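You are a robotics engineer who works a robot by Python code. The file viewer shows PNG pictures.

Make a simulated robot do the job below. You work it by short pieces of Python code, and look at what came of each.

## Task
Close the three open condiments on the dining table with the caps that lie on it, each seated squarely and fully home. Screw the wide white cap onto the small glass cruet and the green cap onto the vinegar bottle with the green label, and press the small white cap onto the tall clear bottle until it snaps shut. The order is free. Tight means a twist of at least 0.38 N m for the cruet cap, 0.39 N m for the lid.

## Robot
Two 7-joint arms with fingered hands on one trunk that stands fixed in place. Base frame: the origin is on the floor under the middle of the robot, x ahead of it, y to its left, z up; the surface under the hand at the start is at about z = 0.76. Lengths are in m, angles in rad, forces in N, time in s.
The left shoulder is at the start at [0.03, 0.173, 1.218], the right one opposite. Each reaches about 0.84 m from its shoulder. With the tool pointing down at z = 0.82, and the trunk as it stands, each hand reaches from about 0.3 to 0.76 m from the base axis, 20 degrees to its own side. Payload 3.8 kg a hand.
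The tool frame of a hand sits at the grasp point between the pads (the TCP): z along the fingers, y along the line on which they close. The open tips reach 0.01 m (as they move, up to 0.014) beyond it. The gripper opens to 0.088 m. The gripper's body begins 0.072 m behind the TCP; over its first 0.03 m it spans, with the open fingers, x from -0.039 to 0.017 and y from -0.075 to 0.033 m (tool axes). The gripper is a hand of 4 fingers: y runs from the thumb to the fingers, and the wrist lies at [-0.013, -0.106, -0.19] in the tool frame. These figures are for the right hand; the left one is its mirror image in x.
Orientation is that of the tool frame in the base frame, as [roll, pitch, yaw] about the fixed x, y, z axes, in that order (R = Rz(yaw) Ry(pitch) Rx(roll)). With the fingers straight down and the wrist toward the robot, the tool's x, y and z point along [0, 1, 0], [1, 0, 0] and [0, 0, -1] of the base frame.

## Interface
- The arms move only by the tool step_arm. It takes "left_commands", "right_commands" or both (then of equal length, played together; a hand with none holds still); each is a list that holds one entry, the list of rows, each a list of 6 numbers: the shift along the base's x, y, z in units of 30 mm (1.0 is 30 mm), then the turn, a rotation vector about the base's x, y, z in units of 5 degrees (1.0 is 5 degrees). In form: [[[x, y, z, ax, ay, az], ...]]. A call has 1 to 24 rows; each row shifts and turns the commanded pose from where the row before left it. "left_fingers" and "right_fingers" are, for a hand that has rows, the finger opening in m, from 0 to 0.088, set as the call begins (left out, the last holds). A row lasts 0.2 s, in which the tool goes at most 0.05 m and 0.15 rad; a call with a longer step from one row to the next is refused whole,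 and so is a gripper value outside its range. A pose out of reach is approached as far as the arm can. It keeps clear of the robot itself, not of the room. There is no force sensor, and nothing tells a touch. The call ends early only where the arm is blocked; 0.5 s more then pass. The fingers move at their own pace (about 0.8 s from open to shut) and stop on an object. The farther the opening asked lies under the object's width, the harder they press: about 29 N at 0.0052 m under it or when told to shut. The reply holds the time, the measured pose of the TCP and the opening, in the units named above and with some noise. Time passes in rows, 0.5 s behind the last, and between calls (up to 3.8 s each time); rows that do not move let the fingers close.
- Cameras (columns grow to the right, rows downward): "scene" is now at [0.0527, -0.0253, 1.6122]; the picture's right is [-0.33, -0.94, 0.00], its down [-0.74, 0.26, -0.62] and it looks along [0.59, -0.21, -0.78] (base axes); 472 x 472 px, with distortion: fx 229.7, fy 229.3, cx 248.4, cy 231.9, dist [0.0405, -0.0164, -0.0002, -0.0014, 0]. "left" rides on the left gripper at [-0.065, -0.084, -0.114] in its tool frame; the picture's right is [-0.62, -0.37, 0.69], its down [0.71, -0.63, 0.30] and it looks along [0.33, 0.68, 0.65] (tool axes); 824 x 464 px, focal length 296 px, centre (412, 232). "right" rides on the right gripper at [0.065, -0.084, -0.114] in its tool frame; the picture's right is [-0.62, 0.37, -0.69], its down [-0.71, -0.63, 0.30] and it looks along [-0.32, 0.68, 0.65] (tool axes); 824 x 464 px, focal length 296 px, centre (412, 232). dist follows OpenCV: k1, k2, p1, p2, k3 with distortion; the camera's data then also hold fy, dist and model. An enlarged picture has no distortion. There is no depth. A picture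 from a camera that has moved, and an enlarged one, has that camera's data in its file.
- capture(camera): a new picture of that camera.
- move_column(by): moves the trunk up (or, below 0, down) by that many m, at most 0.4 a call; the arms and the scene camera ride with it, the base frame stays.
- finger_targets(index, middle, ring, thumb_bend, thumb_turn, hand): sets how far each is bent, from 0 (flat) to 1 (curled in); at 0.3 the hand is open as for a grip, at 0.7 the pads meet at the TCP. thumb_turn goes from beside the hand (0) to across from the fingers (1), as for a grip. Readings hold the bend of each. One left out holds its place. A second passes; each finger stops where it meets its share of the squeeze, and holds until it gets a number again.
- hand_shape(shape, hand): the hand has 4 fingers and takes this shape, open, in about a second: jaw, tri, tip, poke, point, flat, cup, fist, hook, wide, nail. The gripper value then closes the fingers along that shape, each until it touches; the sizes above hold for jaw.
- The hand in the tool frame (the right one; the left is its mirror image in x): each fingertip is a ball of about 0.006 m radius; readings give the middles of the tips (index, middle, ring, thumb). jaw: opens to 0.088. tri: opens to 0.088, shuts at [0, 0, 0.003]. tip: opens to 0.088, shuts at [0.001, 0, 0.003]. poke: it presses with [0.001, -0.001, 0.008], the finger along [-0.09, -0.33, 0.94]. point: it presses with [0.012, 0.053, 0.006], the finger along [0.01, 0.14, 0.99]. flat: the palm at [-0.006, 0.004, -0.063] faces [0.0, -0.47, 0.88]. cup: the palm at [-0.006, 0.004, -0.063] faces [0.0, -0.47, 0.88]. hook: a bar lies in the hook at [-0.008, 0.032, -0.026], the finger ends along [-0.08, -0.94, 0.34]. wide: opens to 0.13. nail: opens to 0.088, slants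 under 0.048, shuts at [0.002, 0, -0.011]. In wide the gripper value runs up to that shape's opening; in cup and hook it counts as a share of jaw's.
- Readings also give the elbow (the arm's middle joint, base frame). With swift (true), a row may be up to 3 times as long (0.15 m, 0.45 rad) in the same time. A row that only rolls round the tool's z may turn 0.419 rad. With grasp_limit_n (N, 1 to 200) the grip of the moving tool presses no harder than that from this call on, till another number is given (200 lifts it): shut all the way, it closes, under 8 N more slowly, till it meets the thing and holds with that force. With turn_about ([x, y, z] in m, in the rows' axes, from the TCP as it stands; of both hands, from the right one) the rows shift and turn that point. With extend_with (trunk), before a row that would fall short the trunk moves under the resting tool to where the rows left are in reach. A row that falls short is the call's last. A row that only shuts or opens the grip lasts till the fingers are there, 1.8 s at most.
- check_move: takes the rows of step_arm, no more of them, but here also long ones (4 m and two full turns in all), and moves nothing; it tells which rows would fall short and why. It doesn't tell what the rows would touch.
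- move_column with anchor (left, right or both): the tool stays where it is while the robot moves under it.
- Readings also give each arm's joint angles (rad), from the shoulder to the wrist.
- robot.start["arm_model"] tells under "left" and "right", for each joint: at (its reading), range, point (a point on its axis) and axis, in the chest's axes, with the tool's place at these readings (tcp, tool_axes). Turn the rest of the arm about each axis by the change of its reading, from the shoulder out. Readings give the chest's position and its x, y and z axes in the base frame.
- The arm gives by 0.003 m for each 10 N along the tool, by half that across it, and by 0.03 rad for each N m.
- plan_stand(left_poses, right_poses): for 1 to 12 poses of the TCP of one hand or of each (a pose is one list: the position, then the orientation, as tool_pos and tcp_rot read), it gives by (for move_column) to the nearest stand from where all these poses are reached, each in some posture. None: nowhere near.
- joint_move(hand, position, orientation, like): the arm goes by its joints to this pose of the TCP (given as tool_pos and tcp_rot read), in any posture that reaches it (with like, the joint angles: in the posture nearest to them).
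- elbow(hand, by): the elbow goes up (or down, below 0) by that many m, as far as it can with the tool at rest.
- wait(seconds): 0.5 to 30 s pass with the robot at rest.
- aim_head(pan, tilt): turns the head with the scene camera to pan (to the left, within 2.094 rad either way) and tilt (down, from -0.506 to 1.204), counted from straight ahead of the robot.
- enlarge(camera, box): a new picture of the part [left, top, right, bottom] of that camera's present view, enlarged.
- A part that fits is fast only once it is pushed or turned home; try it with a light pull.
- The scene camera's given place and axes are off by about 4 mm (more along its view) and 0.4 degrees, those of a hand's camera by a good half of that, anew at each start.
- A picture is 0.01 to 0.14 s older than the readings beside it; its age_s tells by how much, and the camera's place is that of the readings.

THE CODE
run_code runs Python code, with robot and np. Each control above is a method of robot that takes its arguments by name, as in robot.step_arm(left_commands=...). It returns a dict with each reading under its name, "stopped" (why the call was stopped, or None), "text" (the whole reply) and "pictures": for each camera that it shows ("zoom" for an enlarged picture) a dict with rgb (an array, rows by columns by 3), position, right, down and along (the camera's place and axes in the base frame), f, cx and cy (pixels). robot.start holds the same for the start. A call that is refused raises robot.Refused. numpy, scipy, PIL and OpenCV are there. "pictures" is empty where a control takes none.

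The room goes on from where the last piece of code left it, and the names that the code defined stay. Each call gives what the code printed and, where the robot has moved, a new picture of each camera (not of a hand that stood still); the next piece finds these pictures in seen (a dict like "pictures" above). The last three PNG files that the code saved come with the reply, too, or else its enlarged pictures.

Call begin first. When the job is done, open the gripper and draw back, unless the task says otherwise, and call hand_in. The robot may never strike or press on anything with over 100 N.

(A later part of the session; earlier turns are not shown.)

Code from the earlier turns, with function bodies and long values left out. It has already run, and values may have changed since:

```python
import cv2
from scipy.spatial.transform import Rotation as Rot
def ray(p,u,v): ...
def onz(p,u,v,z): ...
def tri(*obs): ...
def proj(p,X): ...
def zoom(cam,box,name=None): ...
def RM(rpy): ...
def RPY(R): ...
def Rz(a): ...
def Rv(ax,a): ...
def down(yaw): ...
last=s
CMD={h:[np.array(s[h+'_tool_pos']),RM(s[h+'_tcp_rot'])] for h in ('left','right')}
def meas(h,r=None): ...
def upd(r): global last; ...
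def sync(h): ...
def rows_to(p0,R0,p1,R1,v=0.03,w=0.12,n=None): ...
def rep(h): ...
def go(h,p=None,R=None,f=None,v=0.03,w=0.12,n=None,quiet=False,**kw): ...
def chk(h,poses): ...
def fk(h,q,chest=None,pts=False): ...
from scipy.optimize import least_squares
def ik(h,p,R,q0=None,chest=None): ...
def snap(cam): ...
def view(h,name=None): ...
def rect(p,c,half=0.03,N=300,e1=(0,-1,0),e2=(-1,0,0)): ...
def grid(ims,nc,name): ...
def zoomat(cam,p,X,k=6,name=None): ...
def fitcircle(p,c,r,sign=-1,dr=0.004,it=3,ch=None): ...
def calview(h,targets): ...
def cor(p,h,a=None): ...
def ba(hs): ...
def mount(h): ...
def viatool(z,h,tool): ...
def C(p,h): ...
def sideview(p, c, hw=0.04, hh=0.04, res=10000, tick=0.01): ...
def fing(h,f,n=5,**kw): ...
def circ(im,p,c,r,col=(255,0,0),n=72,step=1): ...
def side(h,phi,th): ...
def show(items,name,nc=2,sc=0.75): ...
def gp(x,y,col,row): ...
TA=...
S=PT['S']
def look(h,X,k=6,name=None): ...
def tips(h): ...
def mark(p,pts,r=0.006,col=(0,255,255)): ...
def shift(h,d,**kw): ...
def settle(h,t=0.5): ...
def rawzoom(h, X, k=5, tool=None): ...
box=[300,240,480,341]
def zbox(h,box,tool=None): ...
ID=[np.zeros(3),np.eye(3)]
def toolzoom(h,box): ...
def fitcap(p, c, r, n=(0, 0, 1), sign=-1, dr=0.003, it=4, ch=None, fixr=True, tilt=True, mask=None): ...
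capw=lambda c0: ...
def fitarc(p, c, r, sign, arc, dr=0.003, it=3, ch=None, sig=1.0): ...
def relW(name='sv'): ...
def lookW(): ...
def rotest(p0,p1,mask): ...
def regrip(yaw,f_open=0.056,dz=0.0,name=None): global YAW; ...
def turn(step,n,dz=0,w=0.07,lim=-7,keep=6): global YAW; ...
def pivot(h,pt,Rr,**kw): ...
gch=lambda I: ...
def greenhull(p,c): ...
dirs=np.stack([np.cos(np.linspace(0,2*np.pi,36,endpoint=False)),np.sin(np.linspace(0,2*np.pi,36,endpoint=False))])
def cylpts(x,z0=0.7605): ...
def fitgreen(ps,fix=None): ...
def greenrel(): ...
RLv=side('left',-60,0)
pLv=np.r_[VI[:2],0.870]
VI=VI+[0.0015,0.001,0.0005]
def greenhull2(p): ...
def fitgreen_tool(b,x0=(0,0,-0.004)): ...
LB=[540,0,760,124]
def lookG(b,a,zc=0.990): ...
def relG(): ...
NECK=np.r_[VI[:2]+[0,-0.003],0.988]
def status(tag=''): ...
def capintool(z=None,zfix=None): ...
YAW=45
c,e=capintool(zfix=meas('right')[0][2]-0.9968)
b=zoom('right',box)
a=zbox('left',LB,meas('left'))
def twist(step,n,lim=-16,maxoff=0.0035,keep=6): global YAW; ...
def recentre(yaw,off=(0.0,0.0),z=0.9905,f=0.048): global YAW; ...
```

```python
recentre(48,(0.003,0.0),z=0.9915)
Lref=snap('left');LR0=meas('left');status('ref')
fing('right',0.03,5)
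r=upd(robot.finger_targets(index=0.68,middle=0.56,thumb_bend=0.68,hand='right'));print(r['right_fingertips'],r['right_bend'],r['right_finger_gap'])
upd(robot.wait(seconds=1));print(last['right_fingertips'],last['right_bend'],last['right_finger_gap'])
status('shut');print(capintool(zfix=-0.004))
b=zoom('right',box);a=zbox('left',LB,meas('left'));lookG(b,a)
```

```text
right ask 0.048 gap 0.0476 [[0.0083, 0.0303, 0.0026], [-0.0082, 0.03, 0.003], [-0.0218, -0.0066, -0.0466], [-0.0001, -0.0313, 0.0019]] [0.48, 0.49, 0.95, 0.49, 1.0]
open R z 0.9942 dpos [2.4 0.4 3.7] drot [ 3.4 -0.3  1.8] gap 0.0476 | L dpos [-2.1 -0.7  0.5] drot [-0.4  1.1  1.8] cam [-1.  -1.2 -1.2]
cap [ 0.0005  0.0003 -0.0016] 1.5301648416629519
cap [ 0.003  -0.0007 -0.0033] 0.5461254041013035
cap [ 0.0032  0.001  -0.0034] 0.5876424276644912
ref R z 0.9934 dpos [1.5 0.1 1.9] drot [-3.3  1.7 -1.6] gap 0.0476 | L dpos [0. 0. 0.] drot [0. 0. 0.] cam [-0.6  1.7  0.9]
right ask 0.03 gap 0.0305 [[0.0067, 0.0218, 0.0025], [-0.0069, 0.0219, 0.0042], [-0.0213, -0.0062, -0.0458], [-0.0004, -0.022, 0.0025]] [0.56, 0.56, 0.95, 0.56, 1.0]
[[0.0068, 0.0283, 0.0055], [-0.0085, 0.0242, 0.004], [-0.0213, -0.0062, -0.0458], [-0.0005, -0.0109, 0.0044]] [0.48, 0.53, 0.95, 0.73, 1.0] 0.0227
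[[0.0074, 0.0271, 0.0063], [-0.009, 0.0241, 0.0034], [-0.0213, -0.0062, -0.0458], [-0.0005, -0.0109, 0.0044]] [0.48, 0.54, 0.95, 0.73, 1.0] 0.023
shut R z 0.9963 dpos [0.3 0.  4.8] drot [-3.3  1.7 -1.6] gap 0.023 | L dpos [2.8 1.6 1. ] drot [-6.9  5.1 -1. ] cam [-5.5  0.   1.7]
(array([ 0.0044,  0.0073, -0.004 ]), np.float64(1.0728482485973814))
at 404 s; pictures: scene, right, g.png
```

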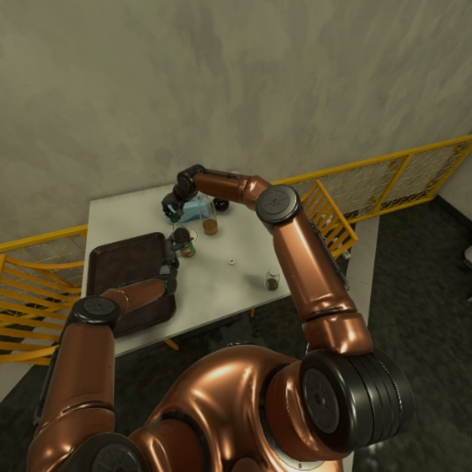

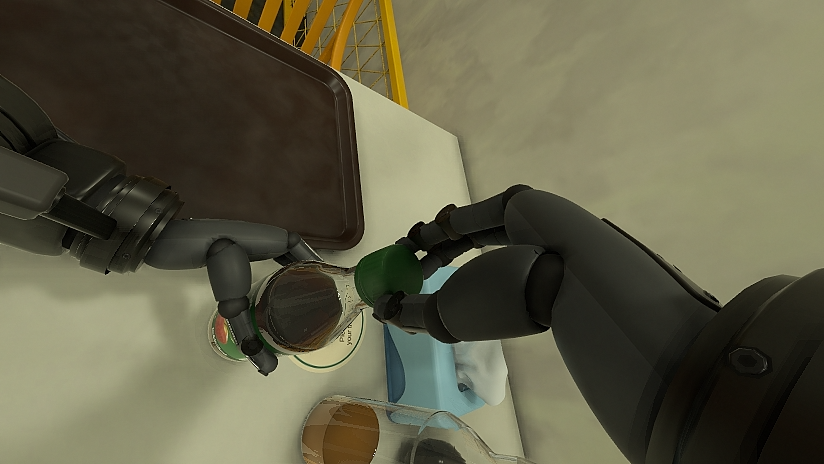

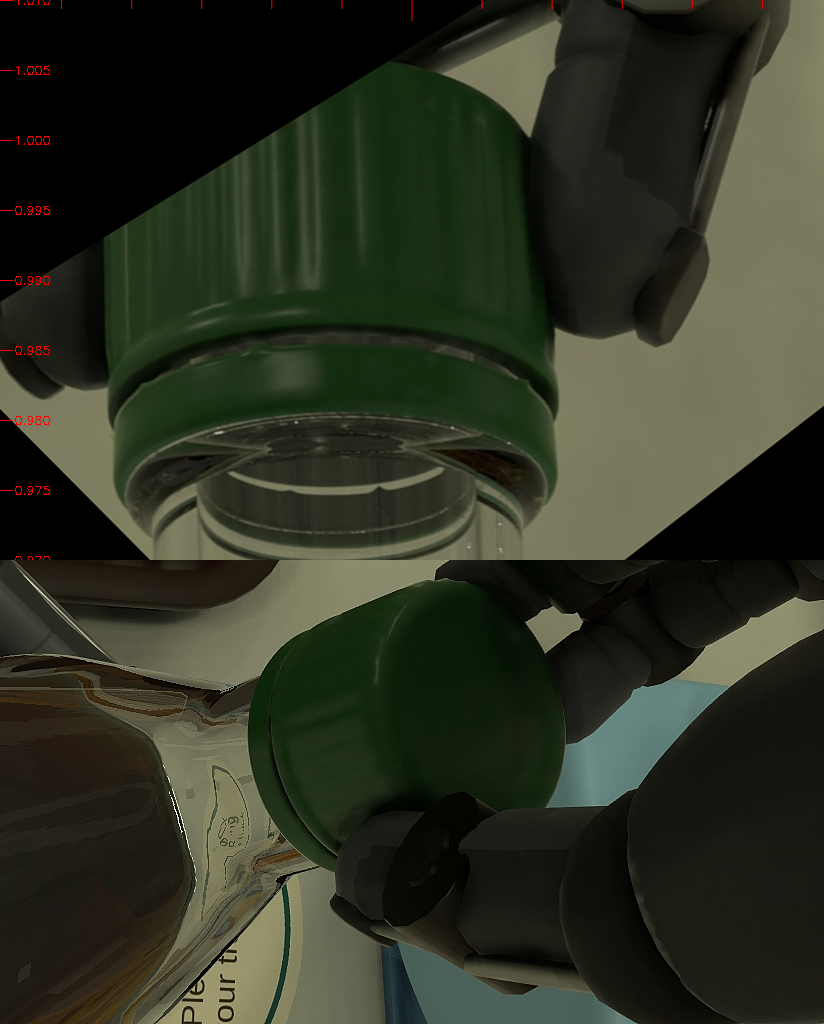

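```python
fing('right',0.05,5);status('open')
shift('right',[0,0,0.003],quiet=True)
shift('left',[0,0,0.0035],v=0.002);settle('left')
a=look('left',np.r_[VI[:2],0.765],4,'base')
print(last['left_fingertips'])
print(capintool())
```

```text
right ask 0.05 gap 0.051 [[0.0066, 0.0314, 0.0031], [-0.0076, 0.0309, 0.0029], [-0.0213, -0.0062, -0.0458], [0.0001, -0.0318, 0.0031]] [0.47, 0.47, 0.95, 0.47, 1.0]
open R z 0.9942 dpos [ 1.  -1.1  2.7] drot [-3.3  1.7 -1.6] gap 0.051 | L dpos [ 1.  -1.3  1. ] drot [-4.6  3.2 -1. ] cam [-2.9  1.8 -0.6]
left pos [0.6716 0.021  0.8722] err mm [ 1.4  3.2 -1.3] rot err mrad [-3.4  3.4 -0.8] gap 0.062 q [0.419, 1.784, 0.421, 1.011, -0.969, -0.916, 1.269]
left pos [0.6699 0.0202 0.8716] err mm [-0.3  2.4 -1.9] rot err mrad [-3.4  3.4 -1.8] gap 0.0628 q [0.419, 1.784, 0.421, 1.011, -0.969, -0.916, 1.267]
[[-0.0046, 0.0337, 0.0051], [0.0096, 0.0269, 0.0034], [0.0242, 0.0319, 0.0004], [0.0023, -0.0345, 0.0045]]
(array([-0.0002, -0.0031, -0.0018]), np.float64(0.6805908002913839))
at 407 s; pictures: scene, right, base.png
```

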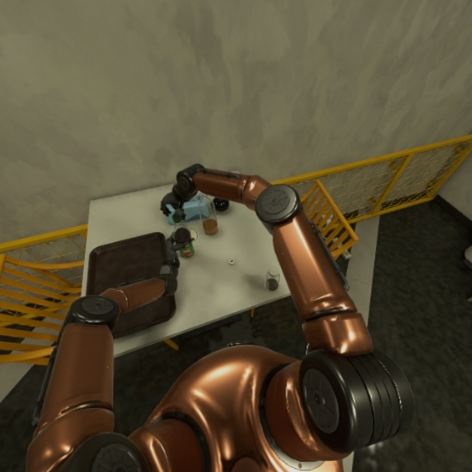

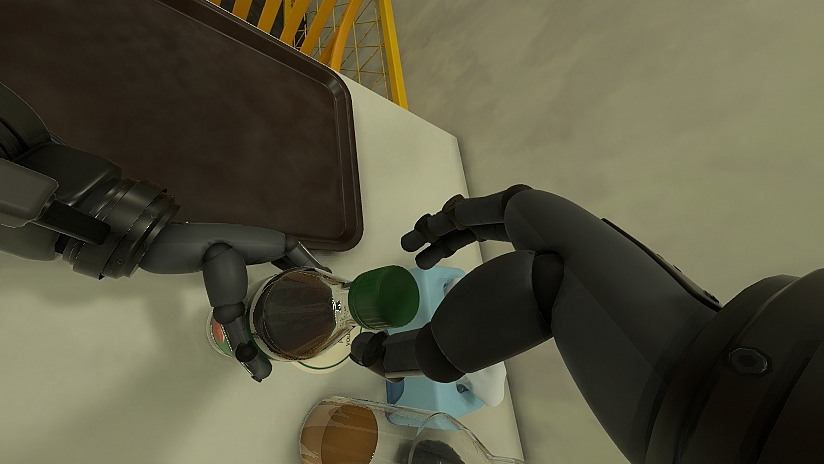

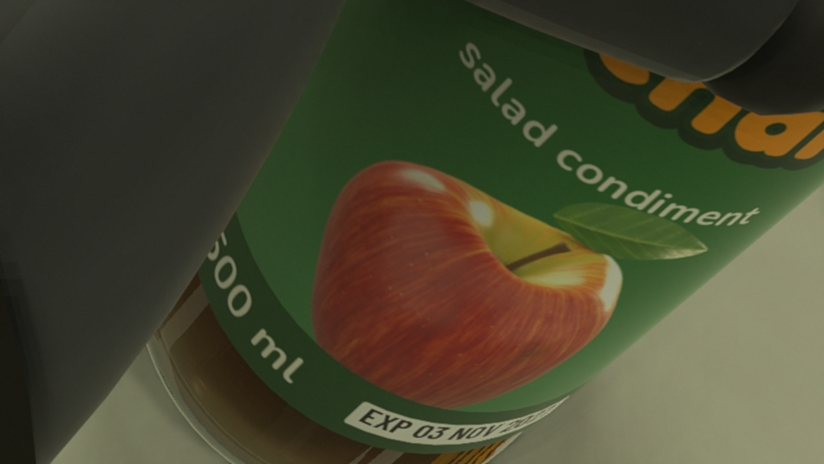

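```python
shift('left',[0,0,0.001],n=2,quiet=True);upd(robot.wait(seconds=0.5))
def recentre(yaw,off=(0.0,0.0),zc=-0.0045,f=0.048):
    global YAW
    if f: fing('right',f,5);status('open')
    YAW=yaw;go('right',None,down(YAW),w=0.1,quiet=True);upd(robot.wait(seconds=0.5))
    for i in range(4):
        c,e=capintool();print('cap',c,e)
        d=c-np.r_[off,zc]
        if np.linalg.norm(d*[1,1,0.5])<0.0009 or i==3: break
        shift('right',CMD['right'][1]@d*0.75,n=2,quiet=True);upd(robot.wait(seconds=0.5))
    return c
recentre(50,(0.0003,0.0),f=None)
Lref=snap('left');LR0=meas('left');status('ref')
fing('right',0.027,5);fing('right',0.012,6);status('shut');print(capintool(zfix=-0.004))
YAW-=12;go('right',None,down(YAW),w=0.075,quiet=True);status(YAW);print(capintool(zfix=-0.004))
twist(3,5,keep=8,maxoff=0.003,lim=-18)
```

```text
cap [-0.0003  0.0003 -0.0036] 0.8311540886522266
ref R z 0.9961 dpos [ 1.6 -0.2  1.6] drot [-2.   1.7 -1.5] gap 0.051 | L dpos [0. 0. 0.] drot [0. 0. 0.] cam [-0.5  1.6  0.8]
right ask 0.027 gap 0.0275 [[0.0069, 0.0199, 0.0029], [-0.0075, 0.0198, 0.0034], [-0.0213, -0.0062, -0.0458], [-0.0002, -0.0205, 0.0024]] [0.57, 0.57, 0.95, 0.57, 1.0]
right ask 0.012 gap 0.0228 [[0.0078, 0.018, 0.0032], [-0.0072, 0.018, 0.0031], [-0.0216, -0.0034, -0.0552], [-0.0001, -0.0187, 0.0018]] [0.59, 0.59, 1.0, 0.58, 1.0]
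shut R z 0.9961 dpos [1.6 0.2 1.6] drot [-2.   1.7 -1.5] gap 0.0228 | L dpos [0.2 0.1 0.4] drot [0. 0. 0.] cam [ 0.4 -3.  -0.6]
(array([-0.0004,  0.0009, -0.004 ]), np.float64(1.0698781498371943))
38 R z 0.9984 dpos [1.4 0.4 3.9] drot [1.3 1.6 1. ] gap 0.021 | L dpos [ 0.6 -0.2 -0.3] drot [ 0.5  2.7 -1. ] cam [ 0.6 -2.4 -3. ]
(array([-0.0024,  0.001 , -0.004 ]), np.float64(0.5520079566609297))
35 R z 0.9977 dpos [1.7 0.7 3.2] drot [2.9 2.8 6.3] gap 0.021 | L dpos [ 0.5 -0.2 -0.4] drot [ 1.6 -3.6 -6. ] cam [ 0.4 -2.  -7.5]
     cap in tool [-1.7  0.6] 0.9 [[7.9, 15.8], [-8.5, 19.6], [-3.0, -16.4]]
32 R z 0.9974 dpos [1.9 1.1 2.9] drot [ 2.   0.6 15.7] gap 0.0207 | L dpos [ 0.2 -0.4 -0.7] drot [  2.    4.3 -12. ] cam [  0.2   0.4 -11. ]
     cap in tool [-2.2  0.3] 0.8 [[7.4, 17.3], [-8.5, 19.6], [-2.7, -17.5]]
29 R z 0.9966 dpos [0.9 1.2 2.1] drot [ 0.5  3.2 12.1] gap 0.0205 | L dpos [ 0.6 -0.7 -0.7] drot [  1.3   2.  -15. ] cam [  1.   -0.4 -12.9]
     cap in tool [-2.4  0.3] 0.5 [[7.3, 16.6], [-8.5, 19.6], [-2.7, -17.5]]
26 R z 0.9971 dpos [1.  1.3 2.6] drot [-2.4 -1.9 14.4] gap 0.0207 | L dpos [ 0.6 -0.5 -0.3] drot [  1.9  -1.1 -16. ] cam [  1.1  -3.7 -15.2]
     cap in tool [-2.5  0.1] 0.8 [[7.3, 16.6], [-8.5, 19.6], [-2.7, -17.5]]
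23 R z 0.9988 dpos [1.5 1.6 4.3] drot [ 3.8 -1.2  7.8] gap 0.0161 | L dpos [-1.  -1.6 -0.9] drot [ 7.9 -4.9 -8. ] cam [  4.8  -1.4 -12.3]
     cap in tool [ -6.3 -17.4] 12.0 [[4.5, 1.8], [-10.0, 6.1], [14.6, 10.9]]
at 420 s; pictures: scene, right, turn.png
```

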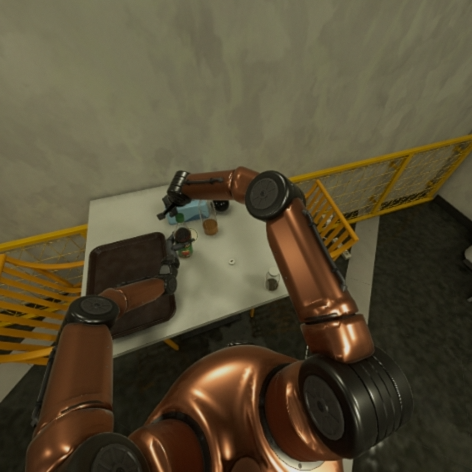

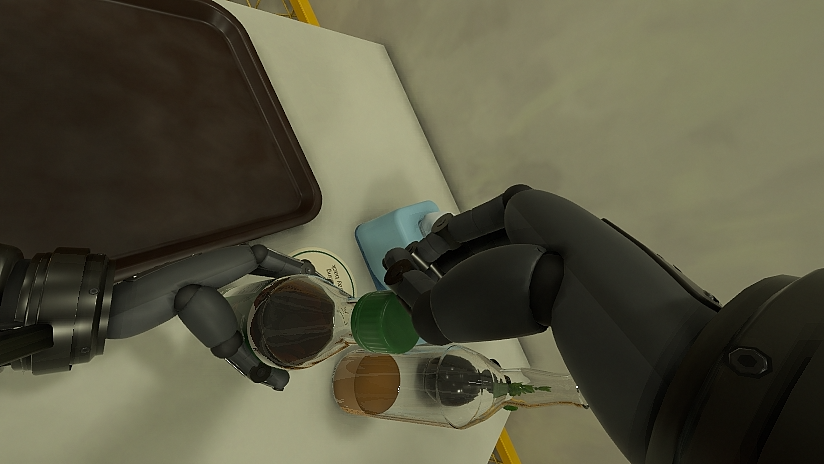

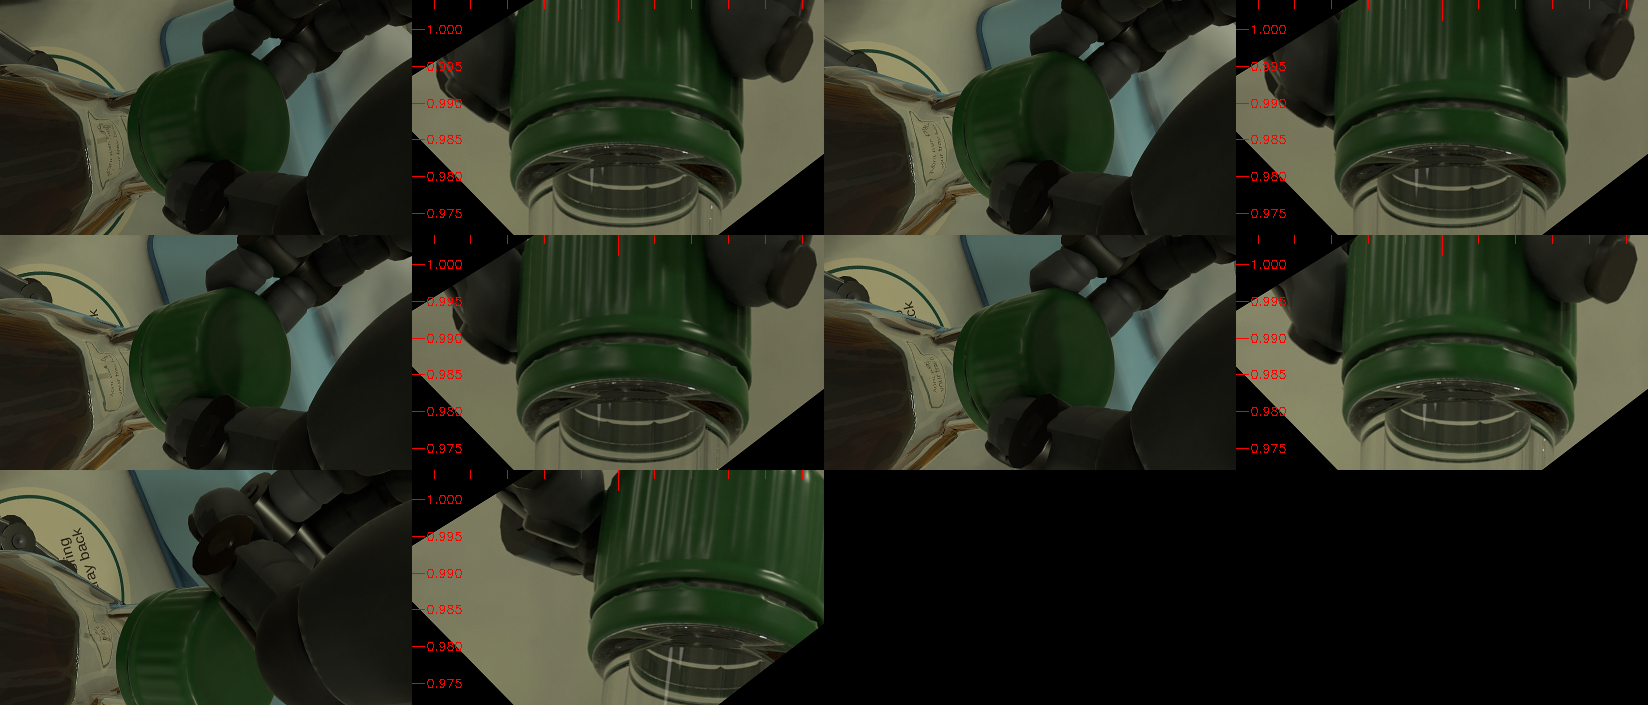

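```python
Rt=CMD['right'][1]
shift('right',Rt@np.array([0.008,0.014,0]),v=0.003,quiet=True)
shift('right',[0,0,0.045],v=0.01,quiet=True)
fing('right',0.05,5)
YAW=45;go('right',np.r_[VI[:2],1.045],down(YAW),w=0.12,quiet=True);settle('right');rep('left');print(last['left_fingertips'])
a=snap('left');grid([Lref['rgb'],a['rgb']],1,'g')
```

```text
right ask 0.05 gap 0.0489 [[0.0066, 0.0311, 0.004], [-0.0068, 0.0308, 0.0039], [-0.0208, -0.0054, -0.0463], [0.0005, -0.0323, 0.0024]] [0.47, 0.47, 0.95, 0.49, 1.0]
right pos [0.6673 0.0342 1.0474] err mm [3.1 0.1 2.4] rot err mrad [ 3.2 -1.8 -1.2] gap 0.0489 q [0.117, 1.276, 0.812, 0.969, -1.04, 0.745, -0.168]
left pos [0.6707 0.0191 0.8727] err mm [ 0.5  1.3 -1.8] rot err mrad [-2.4  2.9 -0.8] gap 0.0615 q [0.421, 1.782, 0.426, 1.014, -0.972, -0.915, 1.264]
[[-0.0037, 0.0343, 0.0041], [0.0105, 0.0245, 0.0038], [0.024, 0.0289, 0.0005], [0.0017, -0.0359, 0.0043]]
at 427 s; pictures: scene, right, g.png
```

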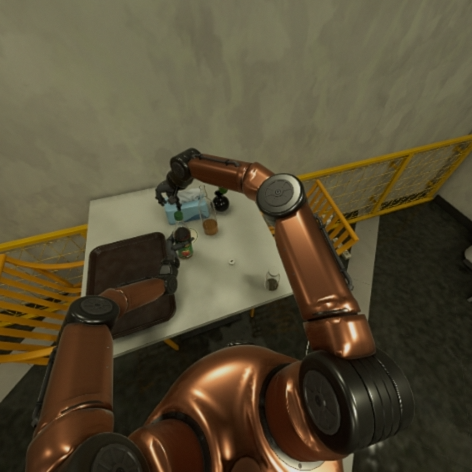

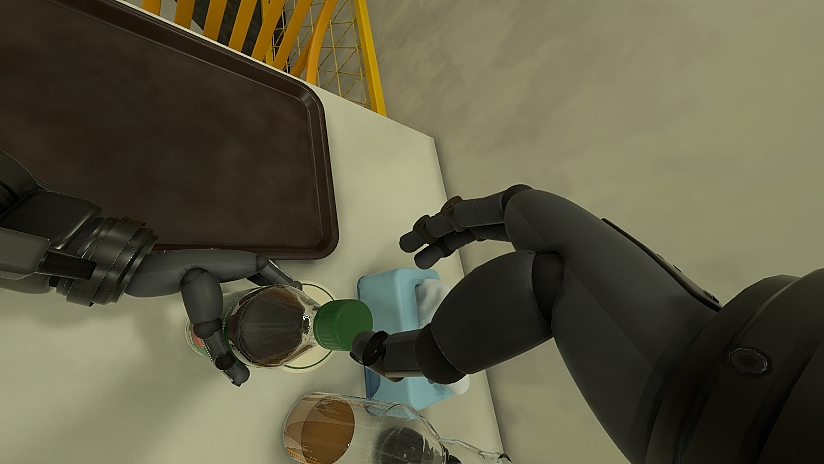

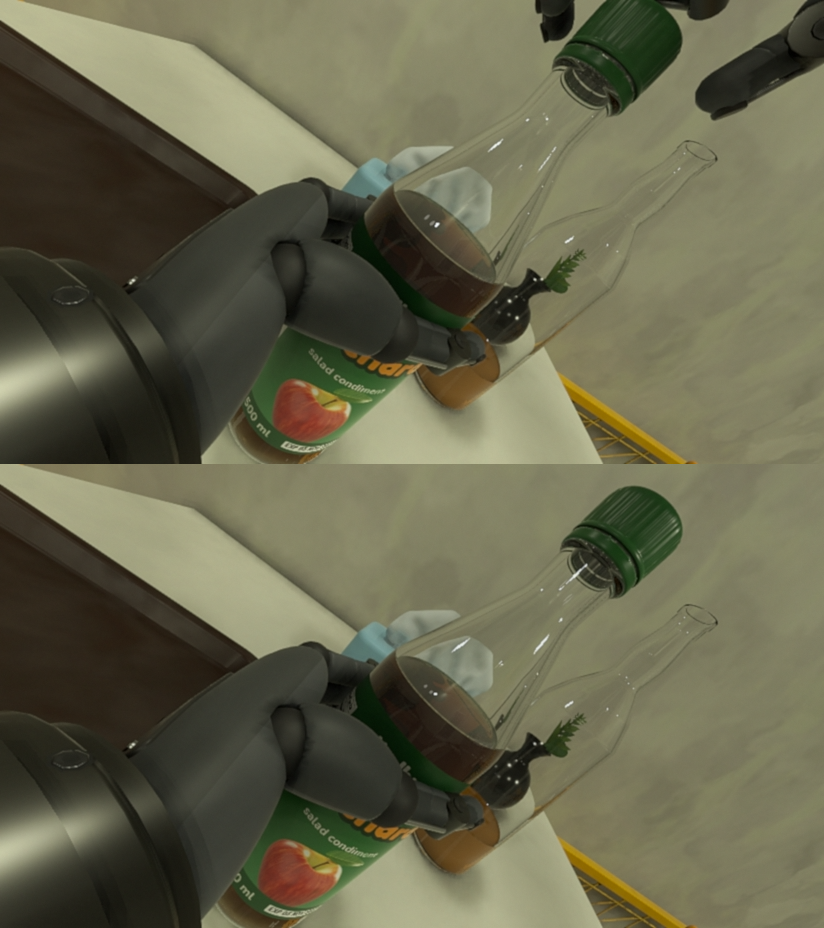

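```python
go('right',np.r_[VI[:2]+[0.0,-0.01],1.07],down(45),quiet=True);upd(robot.wait(seconds=0.5))
vr=C(snap('right'),'right');vl=C(snap('left'),'left')
def hull(p,c):
    return (greenhull(p,c)@dirs).max(0)+0.5
guess=np.array([0.674,0.022,0.988])
zr=look('right',guess,4);zl=look('left',guess,4)
def axmodel(x):
    P=cylpts(np.array([0,0,0.0228,0.0155]),0.0)-[0,0,0.0114];return x[:3]+P@Rot.from_rotvec([x[3],x[4],0]).as_matrix().T
def gmask(p):
    I=cv2.GaussianBlur(p['rgb'],(0,0),1).astype(float);m=((I[...,1]>1.28*I[...,0])&(I[...,1]>1.25*I[...,2])).astype(np.uint8)
    m=cv2.morphologyEx(m,cv2.MORPH_CLOSE,np.ones((11,11)));m=cv2.morphologyEx(m,cv2.MORPH_OPEN,np.ones((9,9)));n,lab,st,cen=cv2.connectedComponentsWithStats(m)
    i=1+np.argmax(st[1:,4]);ys,xs=np.nonzero(lab==i);return ((np.c_[xs,ys]+0.5)@dirs).max(0)+0.5
Hs=[gmask(zr),gmask(zl)]
o=least_squares(lambda x:np.concatenate([(proj(p,axmodel(x))@dirs).max(0)-h for p,h in zip((zr,zl),Hs)]),np.r_[guess,0,0],x_scale=[1e-3]*3+[.02]*2,loss='soft_l1',f_scale=2)
print(o.x[:3],np.degrees(o.x[3:]),np.median(abs(o.fun)))
top=o.x[:3];mid=np.array([0.6625,0.0335,0.872]);ax=(top-mid)/np.linalg.norm(top-mid);print(ax)
def axcirc(p,top,ax):
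    im=p['rgb'].copy();Rr=Rot.align_vectors([ax],[[0,0,1]])[0].as_matrix();th=np.linspace(0,2*np.pi,48)
    for d,r_ in [(0,0.0155),(0.09,0.032),(0.225,0.033)]:
        for u in proj(p,top+(np.c_[r_*np.cos(th),r_*np.sin(th),-d+0*th])@Rr.T): cv2.circle(im,(int(u[0]),int(u[1])),1,(255,0,0),-1)
    return im
grid([axcirc(vr,top,ax),axcirc(vl,top,ax)],1,'g')
```

```text
[0.6685 0.0225 0.9887] [  4.2921 -10.1152] 4.704359167934456
[ 0.0508 -0.0939  0.9943]
at 428 s; pictures: scene, right, g.png
```

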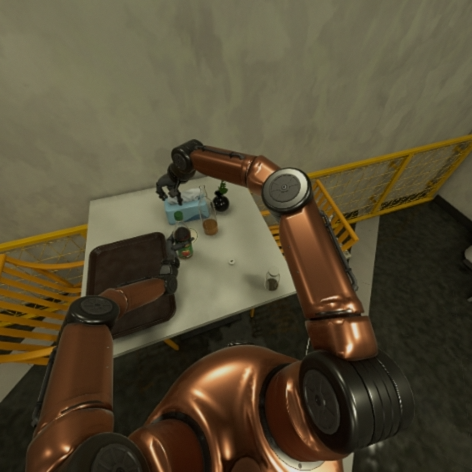

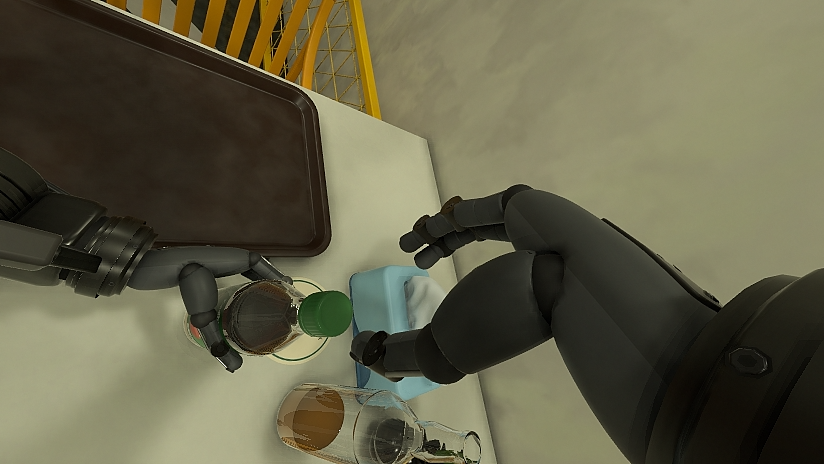

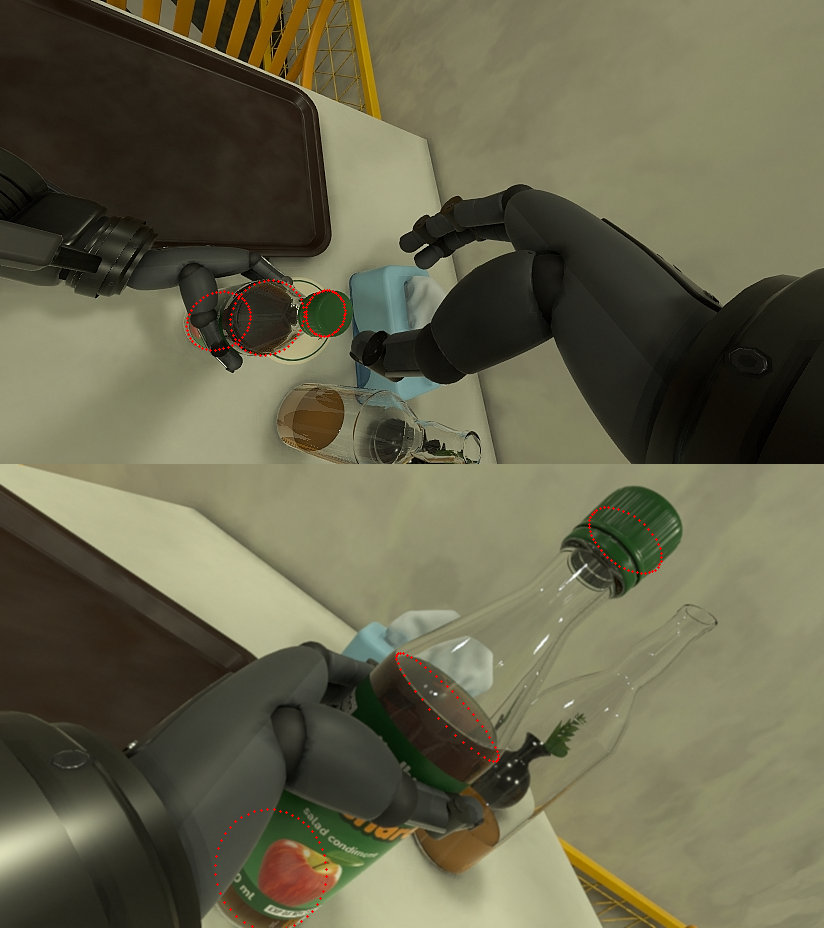

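```python
rax=np.cross(ax,[0,0,1.]);rax/=np.linalg.norm(rax)
pivot('left',mid,Rv(rax,4.0),w=0.015,quiet=True)
shift('left',[0,0,-0.003],v=0.0015);ims=[]
for f,lim in [(0,10),(0,3),(0.08,200),(0.092,200)]:
    fing('left',f,4,grasp_limit_n=lim);ims.append(cv2.resize(snap('left')['rgb'],(618,348)))
grid(ims,2,'g')
```

```text
left pos [0.6706 0.02   0.8724] err mm [ 0.5  2.  -0.3] rot err mrad [-2.   1.8  0.1] gap 0.0615 q [0.415, 1.833, 0.429, 0.934, -1.026, -0.956, 1.356]
left ask 0 gap 0.0662 [[-0.0041, 0.0373, 0.0038], [0.0091, 0.0257, 0.0037], [0.0235, 0.0301, 0.0013], [0.0005, -0.0394, 0.0034]] [0.41, 0.52, 0.48, 0.36, 0.99]
left ask 0 gap 0.0644 [[-0.0044, 0.0389, 0.0038], [0.0095, 0.0253, 0.0023], [0.0228, 0.0302, -0.0005], [-0.0006, -0.0418, 0.0034]] [0.4, 0.52, 0.49, 0.37, 0.98]
left ask 0.08 gap 0.0754 [[-0.004, 0.0431, 0.0036], [0.0083, 0.0396, 0.0039], [0.0231, 0.04, -0.0004], [0.0, -0.0441, 0.0032]] [0.36, 0.39, 0.4, 0.35, 0.98]
left ask 0.092 gap 0.0724 [[-0.0049, 0.035, 0.0052], [0.009, 0.0397, 0.0038], [0.0225, 0.0387, 0.0004], [0.0002, -0.0474, 0.0007]] [0.42, 0.38, 0.4, 0.38, 1.0]
at 438 s; pictures: scene, left, g.png
```

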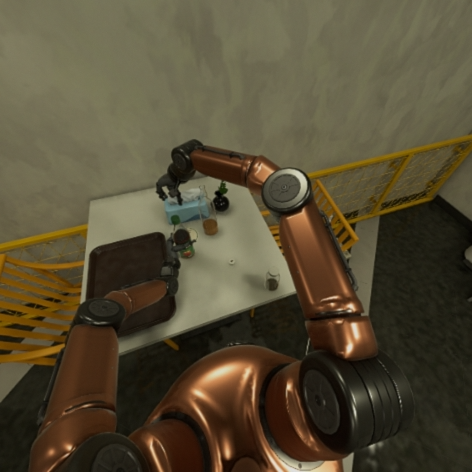

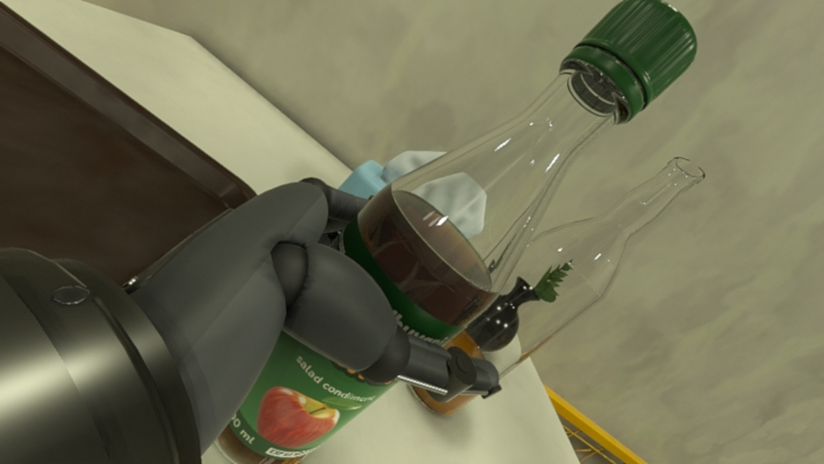

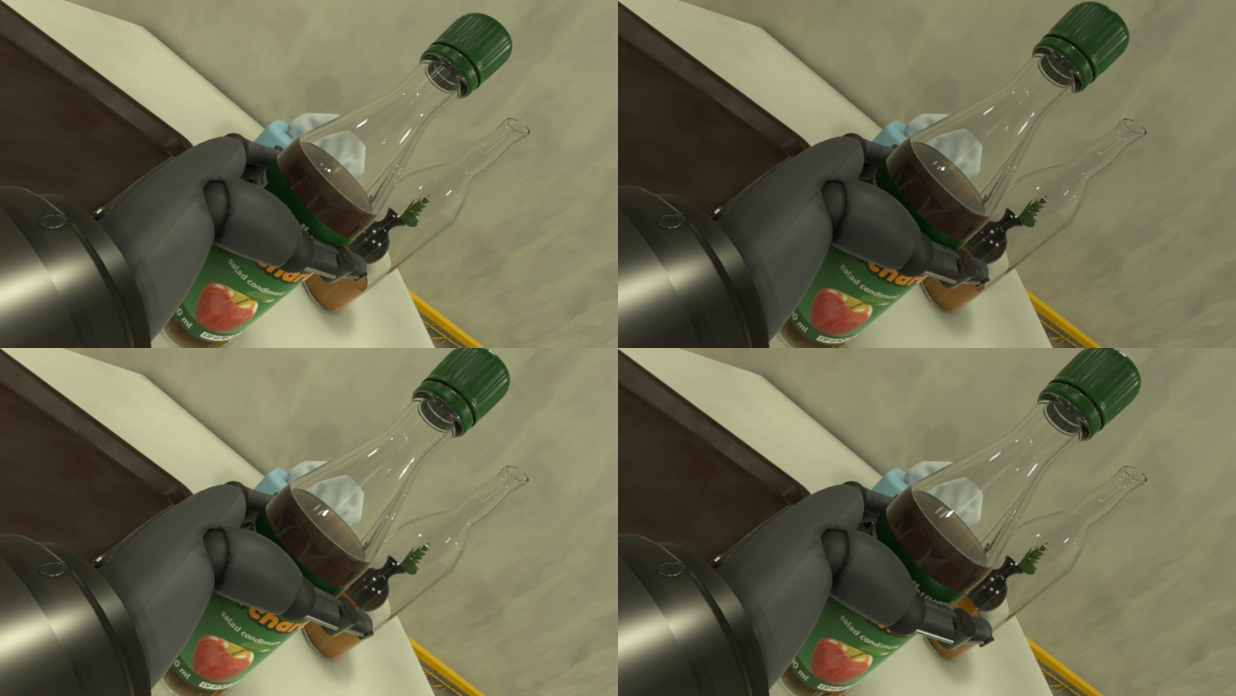

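```python
fing('left',0.128,7);upd(robot.wait(seconds=1));print(last['left_fingertips'],last['left_finger_gap'])
vr=C(snap('right'),'right')
grid([rect(vr,pLv+[0,0,0.005],0.12,600)],1,'g')
```

```text
left ask 0.128 gap 0.129 [[-0.0054, 0.0701, -0.0117], [0.0091, 0.0704, -0.01], [0.0221, 0.0693, -0.0123], [0.0003, -0.07, -0.0117]] [0.14, 0.16, 0.13, 0.0, 1.0]
[[-0.0054, 0.0701, -0.0117], [0.0091, 0.0704, -0.01], [0.0221, 0.0693, -0.0123], [0.0003, -0.07, -0.0117]] 0.129
at 442 s; pictures: scene, left, g.png
```

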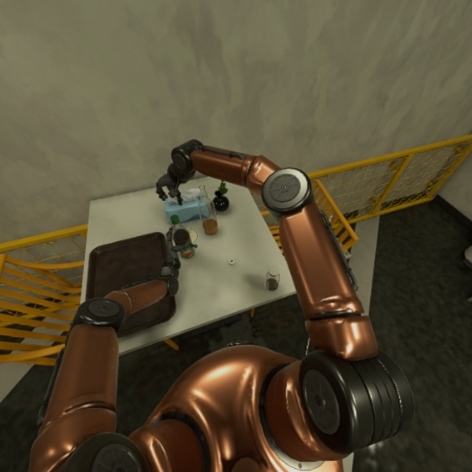

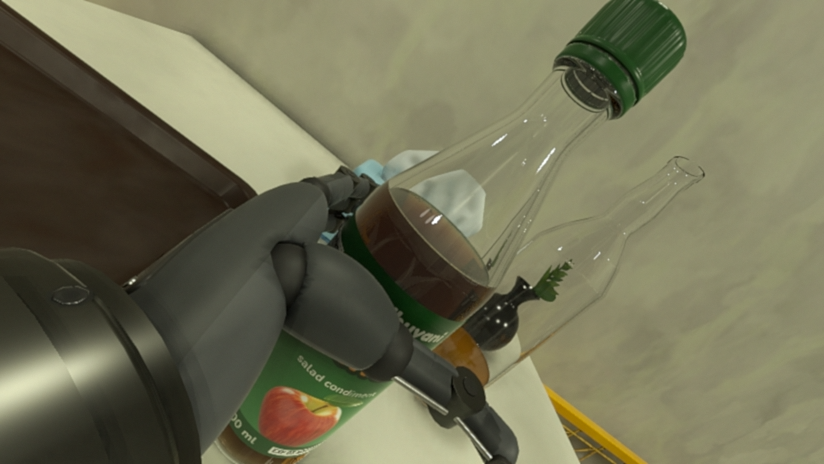

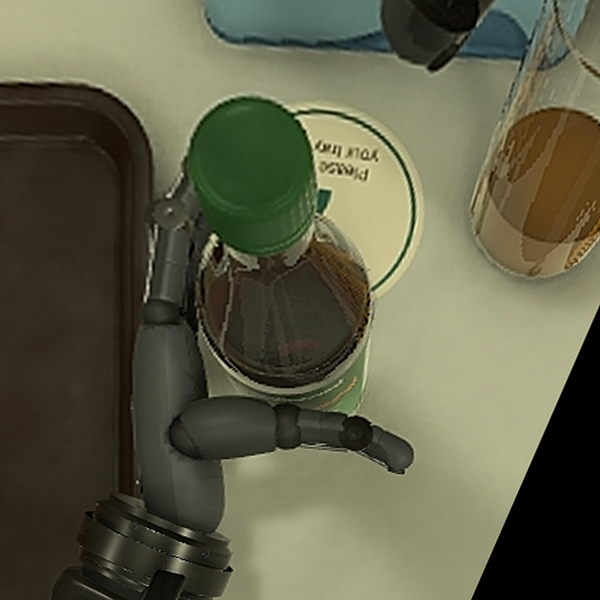

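```python
hd=RLv[:,2]
shift('left',-hd*0.03+[0,0,0.004],v=0.006,quiet=True)
go('left',pLv-hd*0.09+[0,0,0.02],RLv,v=0.015);settle('left')
vr=C(snap('right'),'right');vl=C(snap('left'),'left')
guess=np.array([0.66,0.037,0.986]);zr=look('right',guess,4);zl=look('left',guess,4);Hs=[gmask(zr),gmask(zl)]
o=least_squares(lambda x:np.concatenate([(proj(p,axmodel(np.r_[x,0,0]))@dirs).max(0)-h for p,h in zip((zr,zl),Hs)]),guess,x_scale=1e-3,loss='soft_l1',f_scale=2);print('vinegar cap',o.x)
VI2=o.x
grid([sideview(zl,VI2,0.025,0.02,14000,0.005)],1,'sv')
for yaw in (40,30,20,10,0,-15):
    q,e=ik('right',np.r_[TA[:2],1.03],down(yaw));_,_,J=fk('right',q,pts=True);print(yaw,np.round(q,2),round(e,3),np.round(J[3],2),np.round(J[5],2))
```

```text
left pos [0.6172 0.1125 0.8885] err mm [-0.5  1.5 -1.5] rot err mrad [-2.   3.2  5.2] gap 0.129 q [0.634, 1.569, 0.342, 1.367, -1.042, -1.038, 1.246]
left pos [0.6175 0.1127 0.888 ] err mm [-0.2  1.7 -2. ] rot err mrad [-4.5  1.8  3.2] gap 0.129 q [0.634, 1.571, 0.34, 1.363, -1.045, -1.038, 1.251]
vinegar cap [0.6575 0.0368 0.9852]
40 [ 0.08  1.51  0.94  0.23 -0.9   0.95 -0.69] 0.155 [ 0.35 -0.17  1.22] [ 0.65 -0.16  1.22]
30 [ 0.05  1.51  0.88  0.23 -0.96  0.92 -0.47] 0.071 [ 0.35 -0.16  1.22] [ 0.65 -0.15  1.22]
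20 [ 0.03  1.49  0.8   0.27 -1.02  0.88 -0.21] 0.008 [ 0.35 -0.16  1.22] [ 0.65 -0.14  1.22]
10 [ 0.05  1.41  0.66  0.47 -1.11  0.8   0.17] 0.001 [ 0.35 -0.18  1.24] [ 0.65 -0.12  1.22]
0 [ 0.02  1.39  0.56  0.52 -1.18  0.81  0.46] 0.0 [ 0.35 -0.17  1.25] [ 0.64 -0.1   1.22]
-15 [-0.06  1.45  0.49  0.4  -1.26  0.92  0.75] 0.0 [ 0.35 -0.14  1.24] [ 0.64 -0.07  1.22]
at 445 s; pictures: scene, left, sv.png
```

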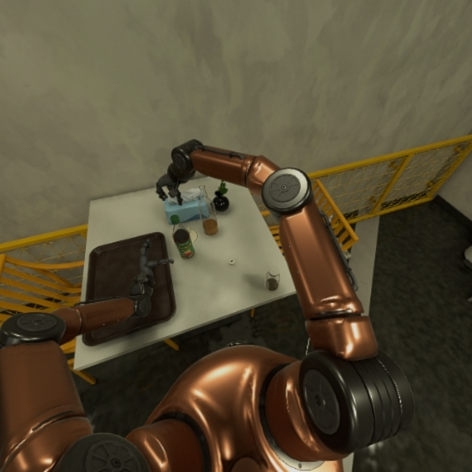

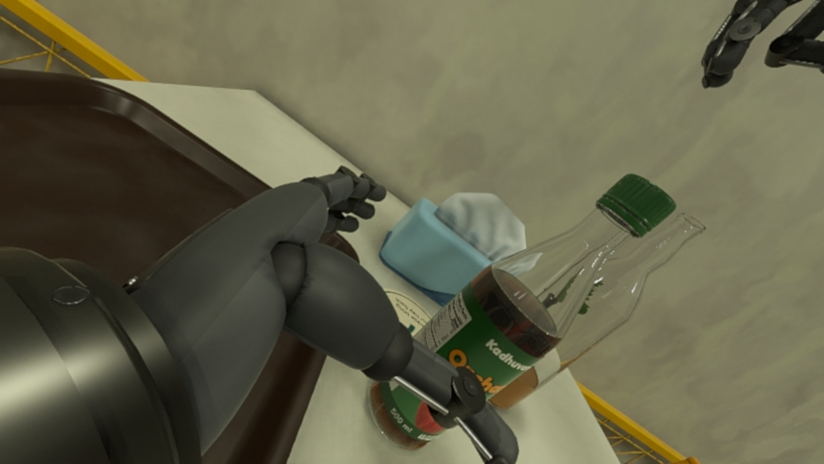

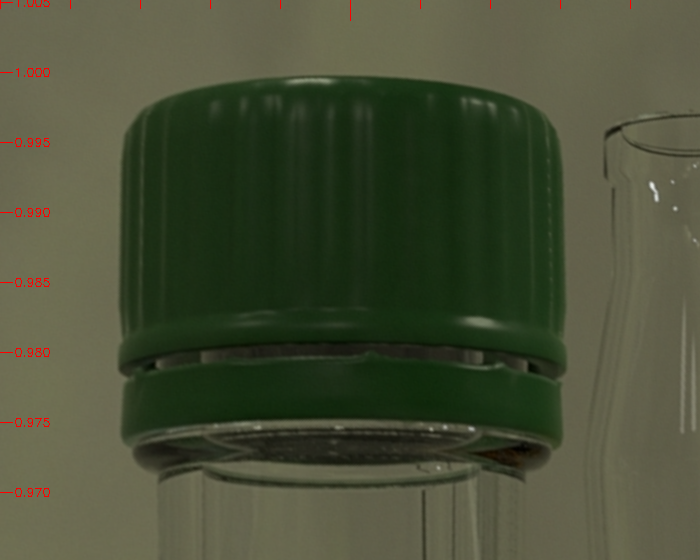

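```python
upd(robot.hand_shape(shape='jaw',hand='left'))
go('left',[0.52,0.13,0.90],side('left',-85,15),v=0.02,quiet=True)
go('right',[0.56,-0.10,1.04],down(40),f=0.044,quiet=True)
go('right',[S[0],S[1],0.83],v=0.025,quiet=True)
go('right',[S[0],S[1],0.795],v=0.01);settle('right')
def smallintool(guess):
    bt=toolzoom('right',box);c,tl,e=fitcap(bt,guess,0.01305,tilt=False,dr=0.004,it=5);return bt,c,e
bt,c,e=smallintool([0,0,0.025]);print(c,e)
go('left',[0.47,0.02,0.87],side('left',-85,20),v=0.02,quiet=True);upd(robot.wait(seconds=0.5))
a=look('left',S+[0,0,0.01],6)
show([(bt,[(c,0.01305)]),(a,[(S,0.013)])],'g',nc=1,sc=1)
```

```text
right pos [ 0.5511 -0.1306  0.8008] err mm [ 1.3 -1.   5.8] rot err mrad [ 0.3 -1.9  0.1] gap 0.0437 q [0.583, 1.339, 0.49, 1.51, -1.988, 0.164, 0.623]
right pos [ 0.5513 -0.1307  0.8008] err mm [ 1.5 -1.1  5.8] rot err mrad [ 0.3 -1.9  0.1] gap 0.0437 q [0.583, 1.34, 0.49, 1.508, -1.988, 0.162, 0.623]
[ 0.0003 -0.0009  0.0301] 0.05484065376912088
at 456 s; pictures: scene, right, left, g.png
```

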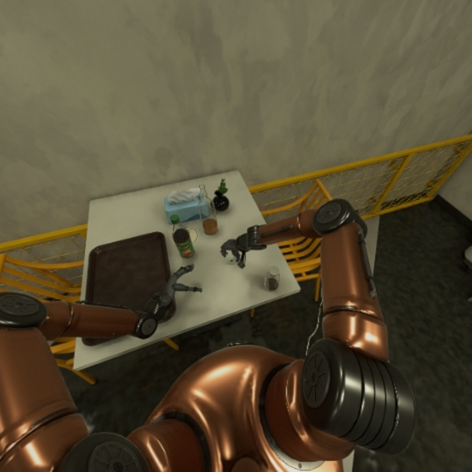

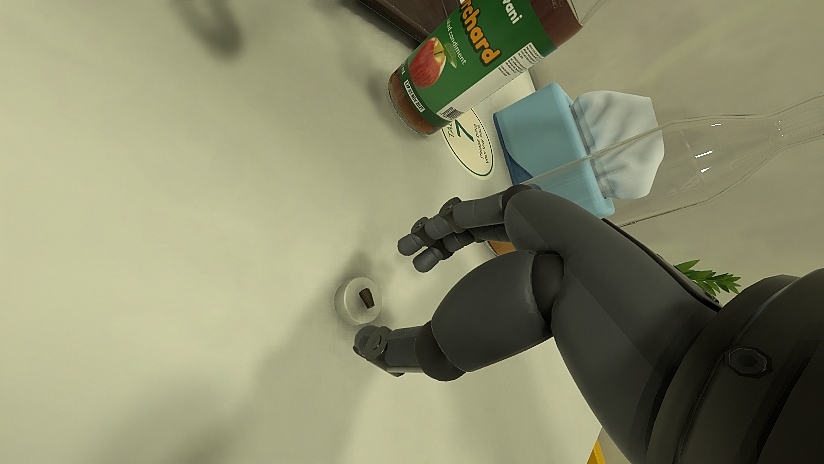

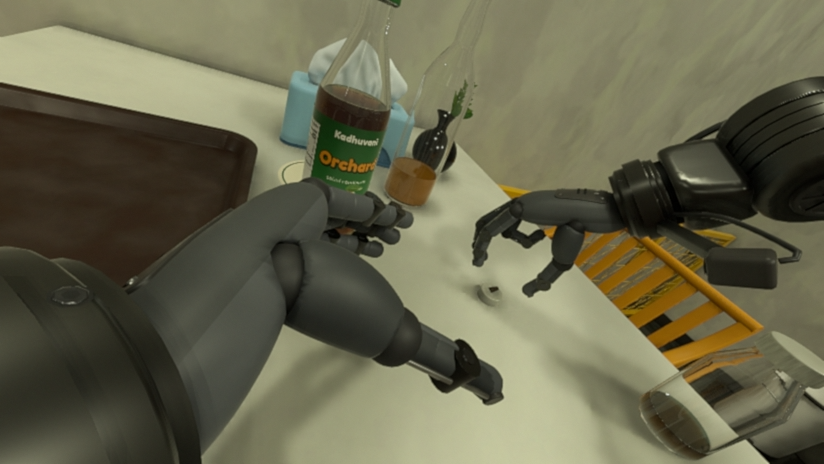

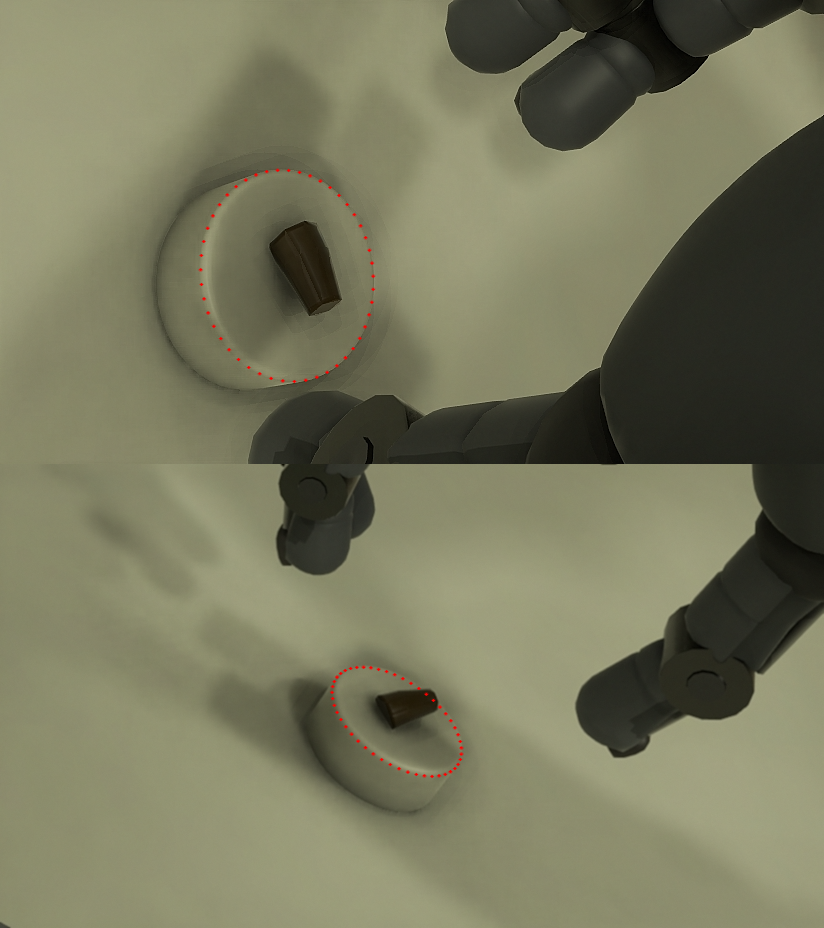

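```python
CMD['right'][0]=meas('right')[0].copy()
Rt=CMD['right'][1]
shift('right',Rt@np.array([c[0],c[1],0.023]),v=0.008);settle('right')
bt,c,e=smallintool([0,0,0.007]);print(c,e)
shift('right',Rt@np.array([c[0]*.8,c[1]*.8,c[2]-0.001]),v=0.002);settle('right')
bt,c,e=smallintool([0,0,0.001]);print(c,e,last['right_fingertips'])
a=look('left',S,6)
show([(bt,[(c,0.01305)]),(a,[(S,0.013)])],'g',nc=1,sc=1)
```

```text
right pos [ 0.5483 -0.131   0.7763] err mm [-2.2 -0.2 -1.3] rot err mrad [ 0.3 -1.9  0.1] gap 0.0437 q [0.604, 1.405, 0.496, 1.457, -2.026, 0.161, 0.613]
right pos [ 0.5485 -0.131   0.7758] err mm [-2.  -0.2 -1.8] rot err mrad [ 0.3 -1.9  0.1] gap 0.0437 q [0.602, 1.407, 0.494, 1.456, -2.025, 0.159, 0.611]
[-0.      0.0008  0.0056] 0.12072016697246574
right pos [ 0.5497 -0.1298  0.771 ] err mm [-1.3  0.6 -2. ] rot err mrad [ 0.3 -1.9  0.1] gap 0.0437 q [0.599, 1.419, 0.492, 1.442, -2.025, 0.157, 0.607]
right pos [ 0.5497 -0.1298  0.771 ] err mm [-1.3  0.6 -2. ] rot err mrad [ 0.3 -1.9  0.1] gap 0.0437 q [0.599, 1.419, 0.492, 1.442, -2.025, 0.157, 0.607]
[-0.0005 -0.0009  0.0009] 0.0891966230495752 [[0.0072, 0.0278, 0.0041], [-0.0063, 0.0273, 0.0035], [-0.0208, -0.0054, -0.0463], [0.0002, -0.0281, 0.003]]
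at 460 s; pictures: scene, right, g.png
```

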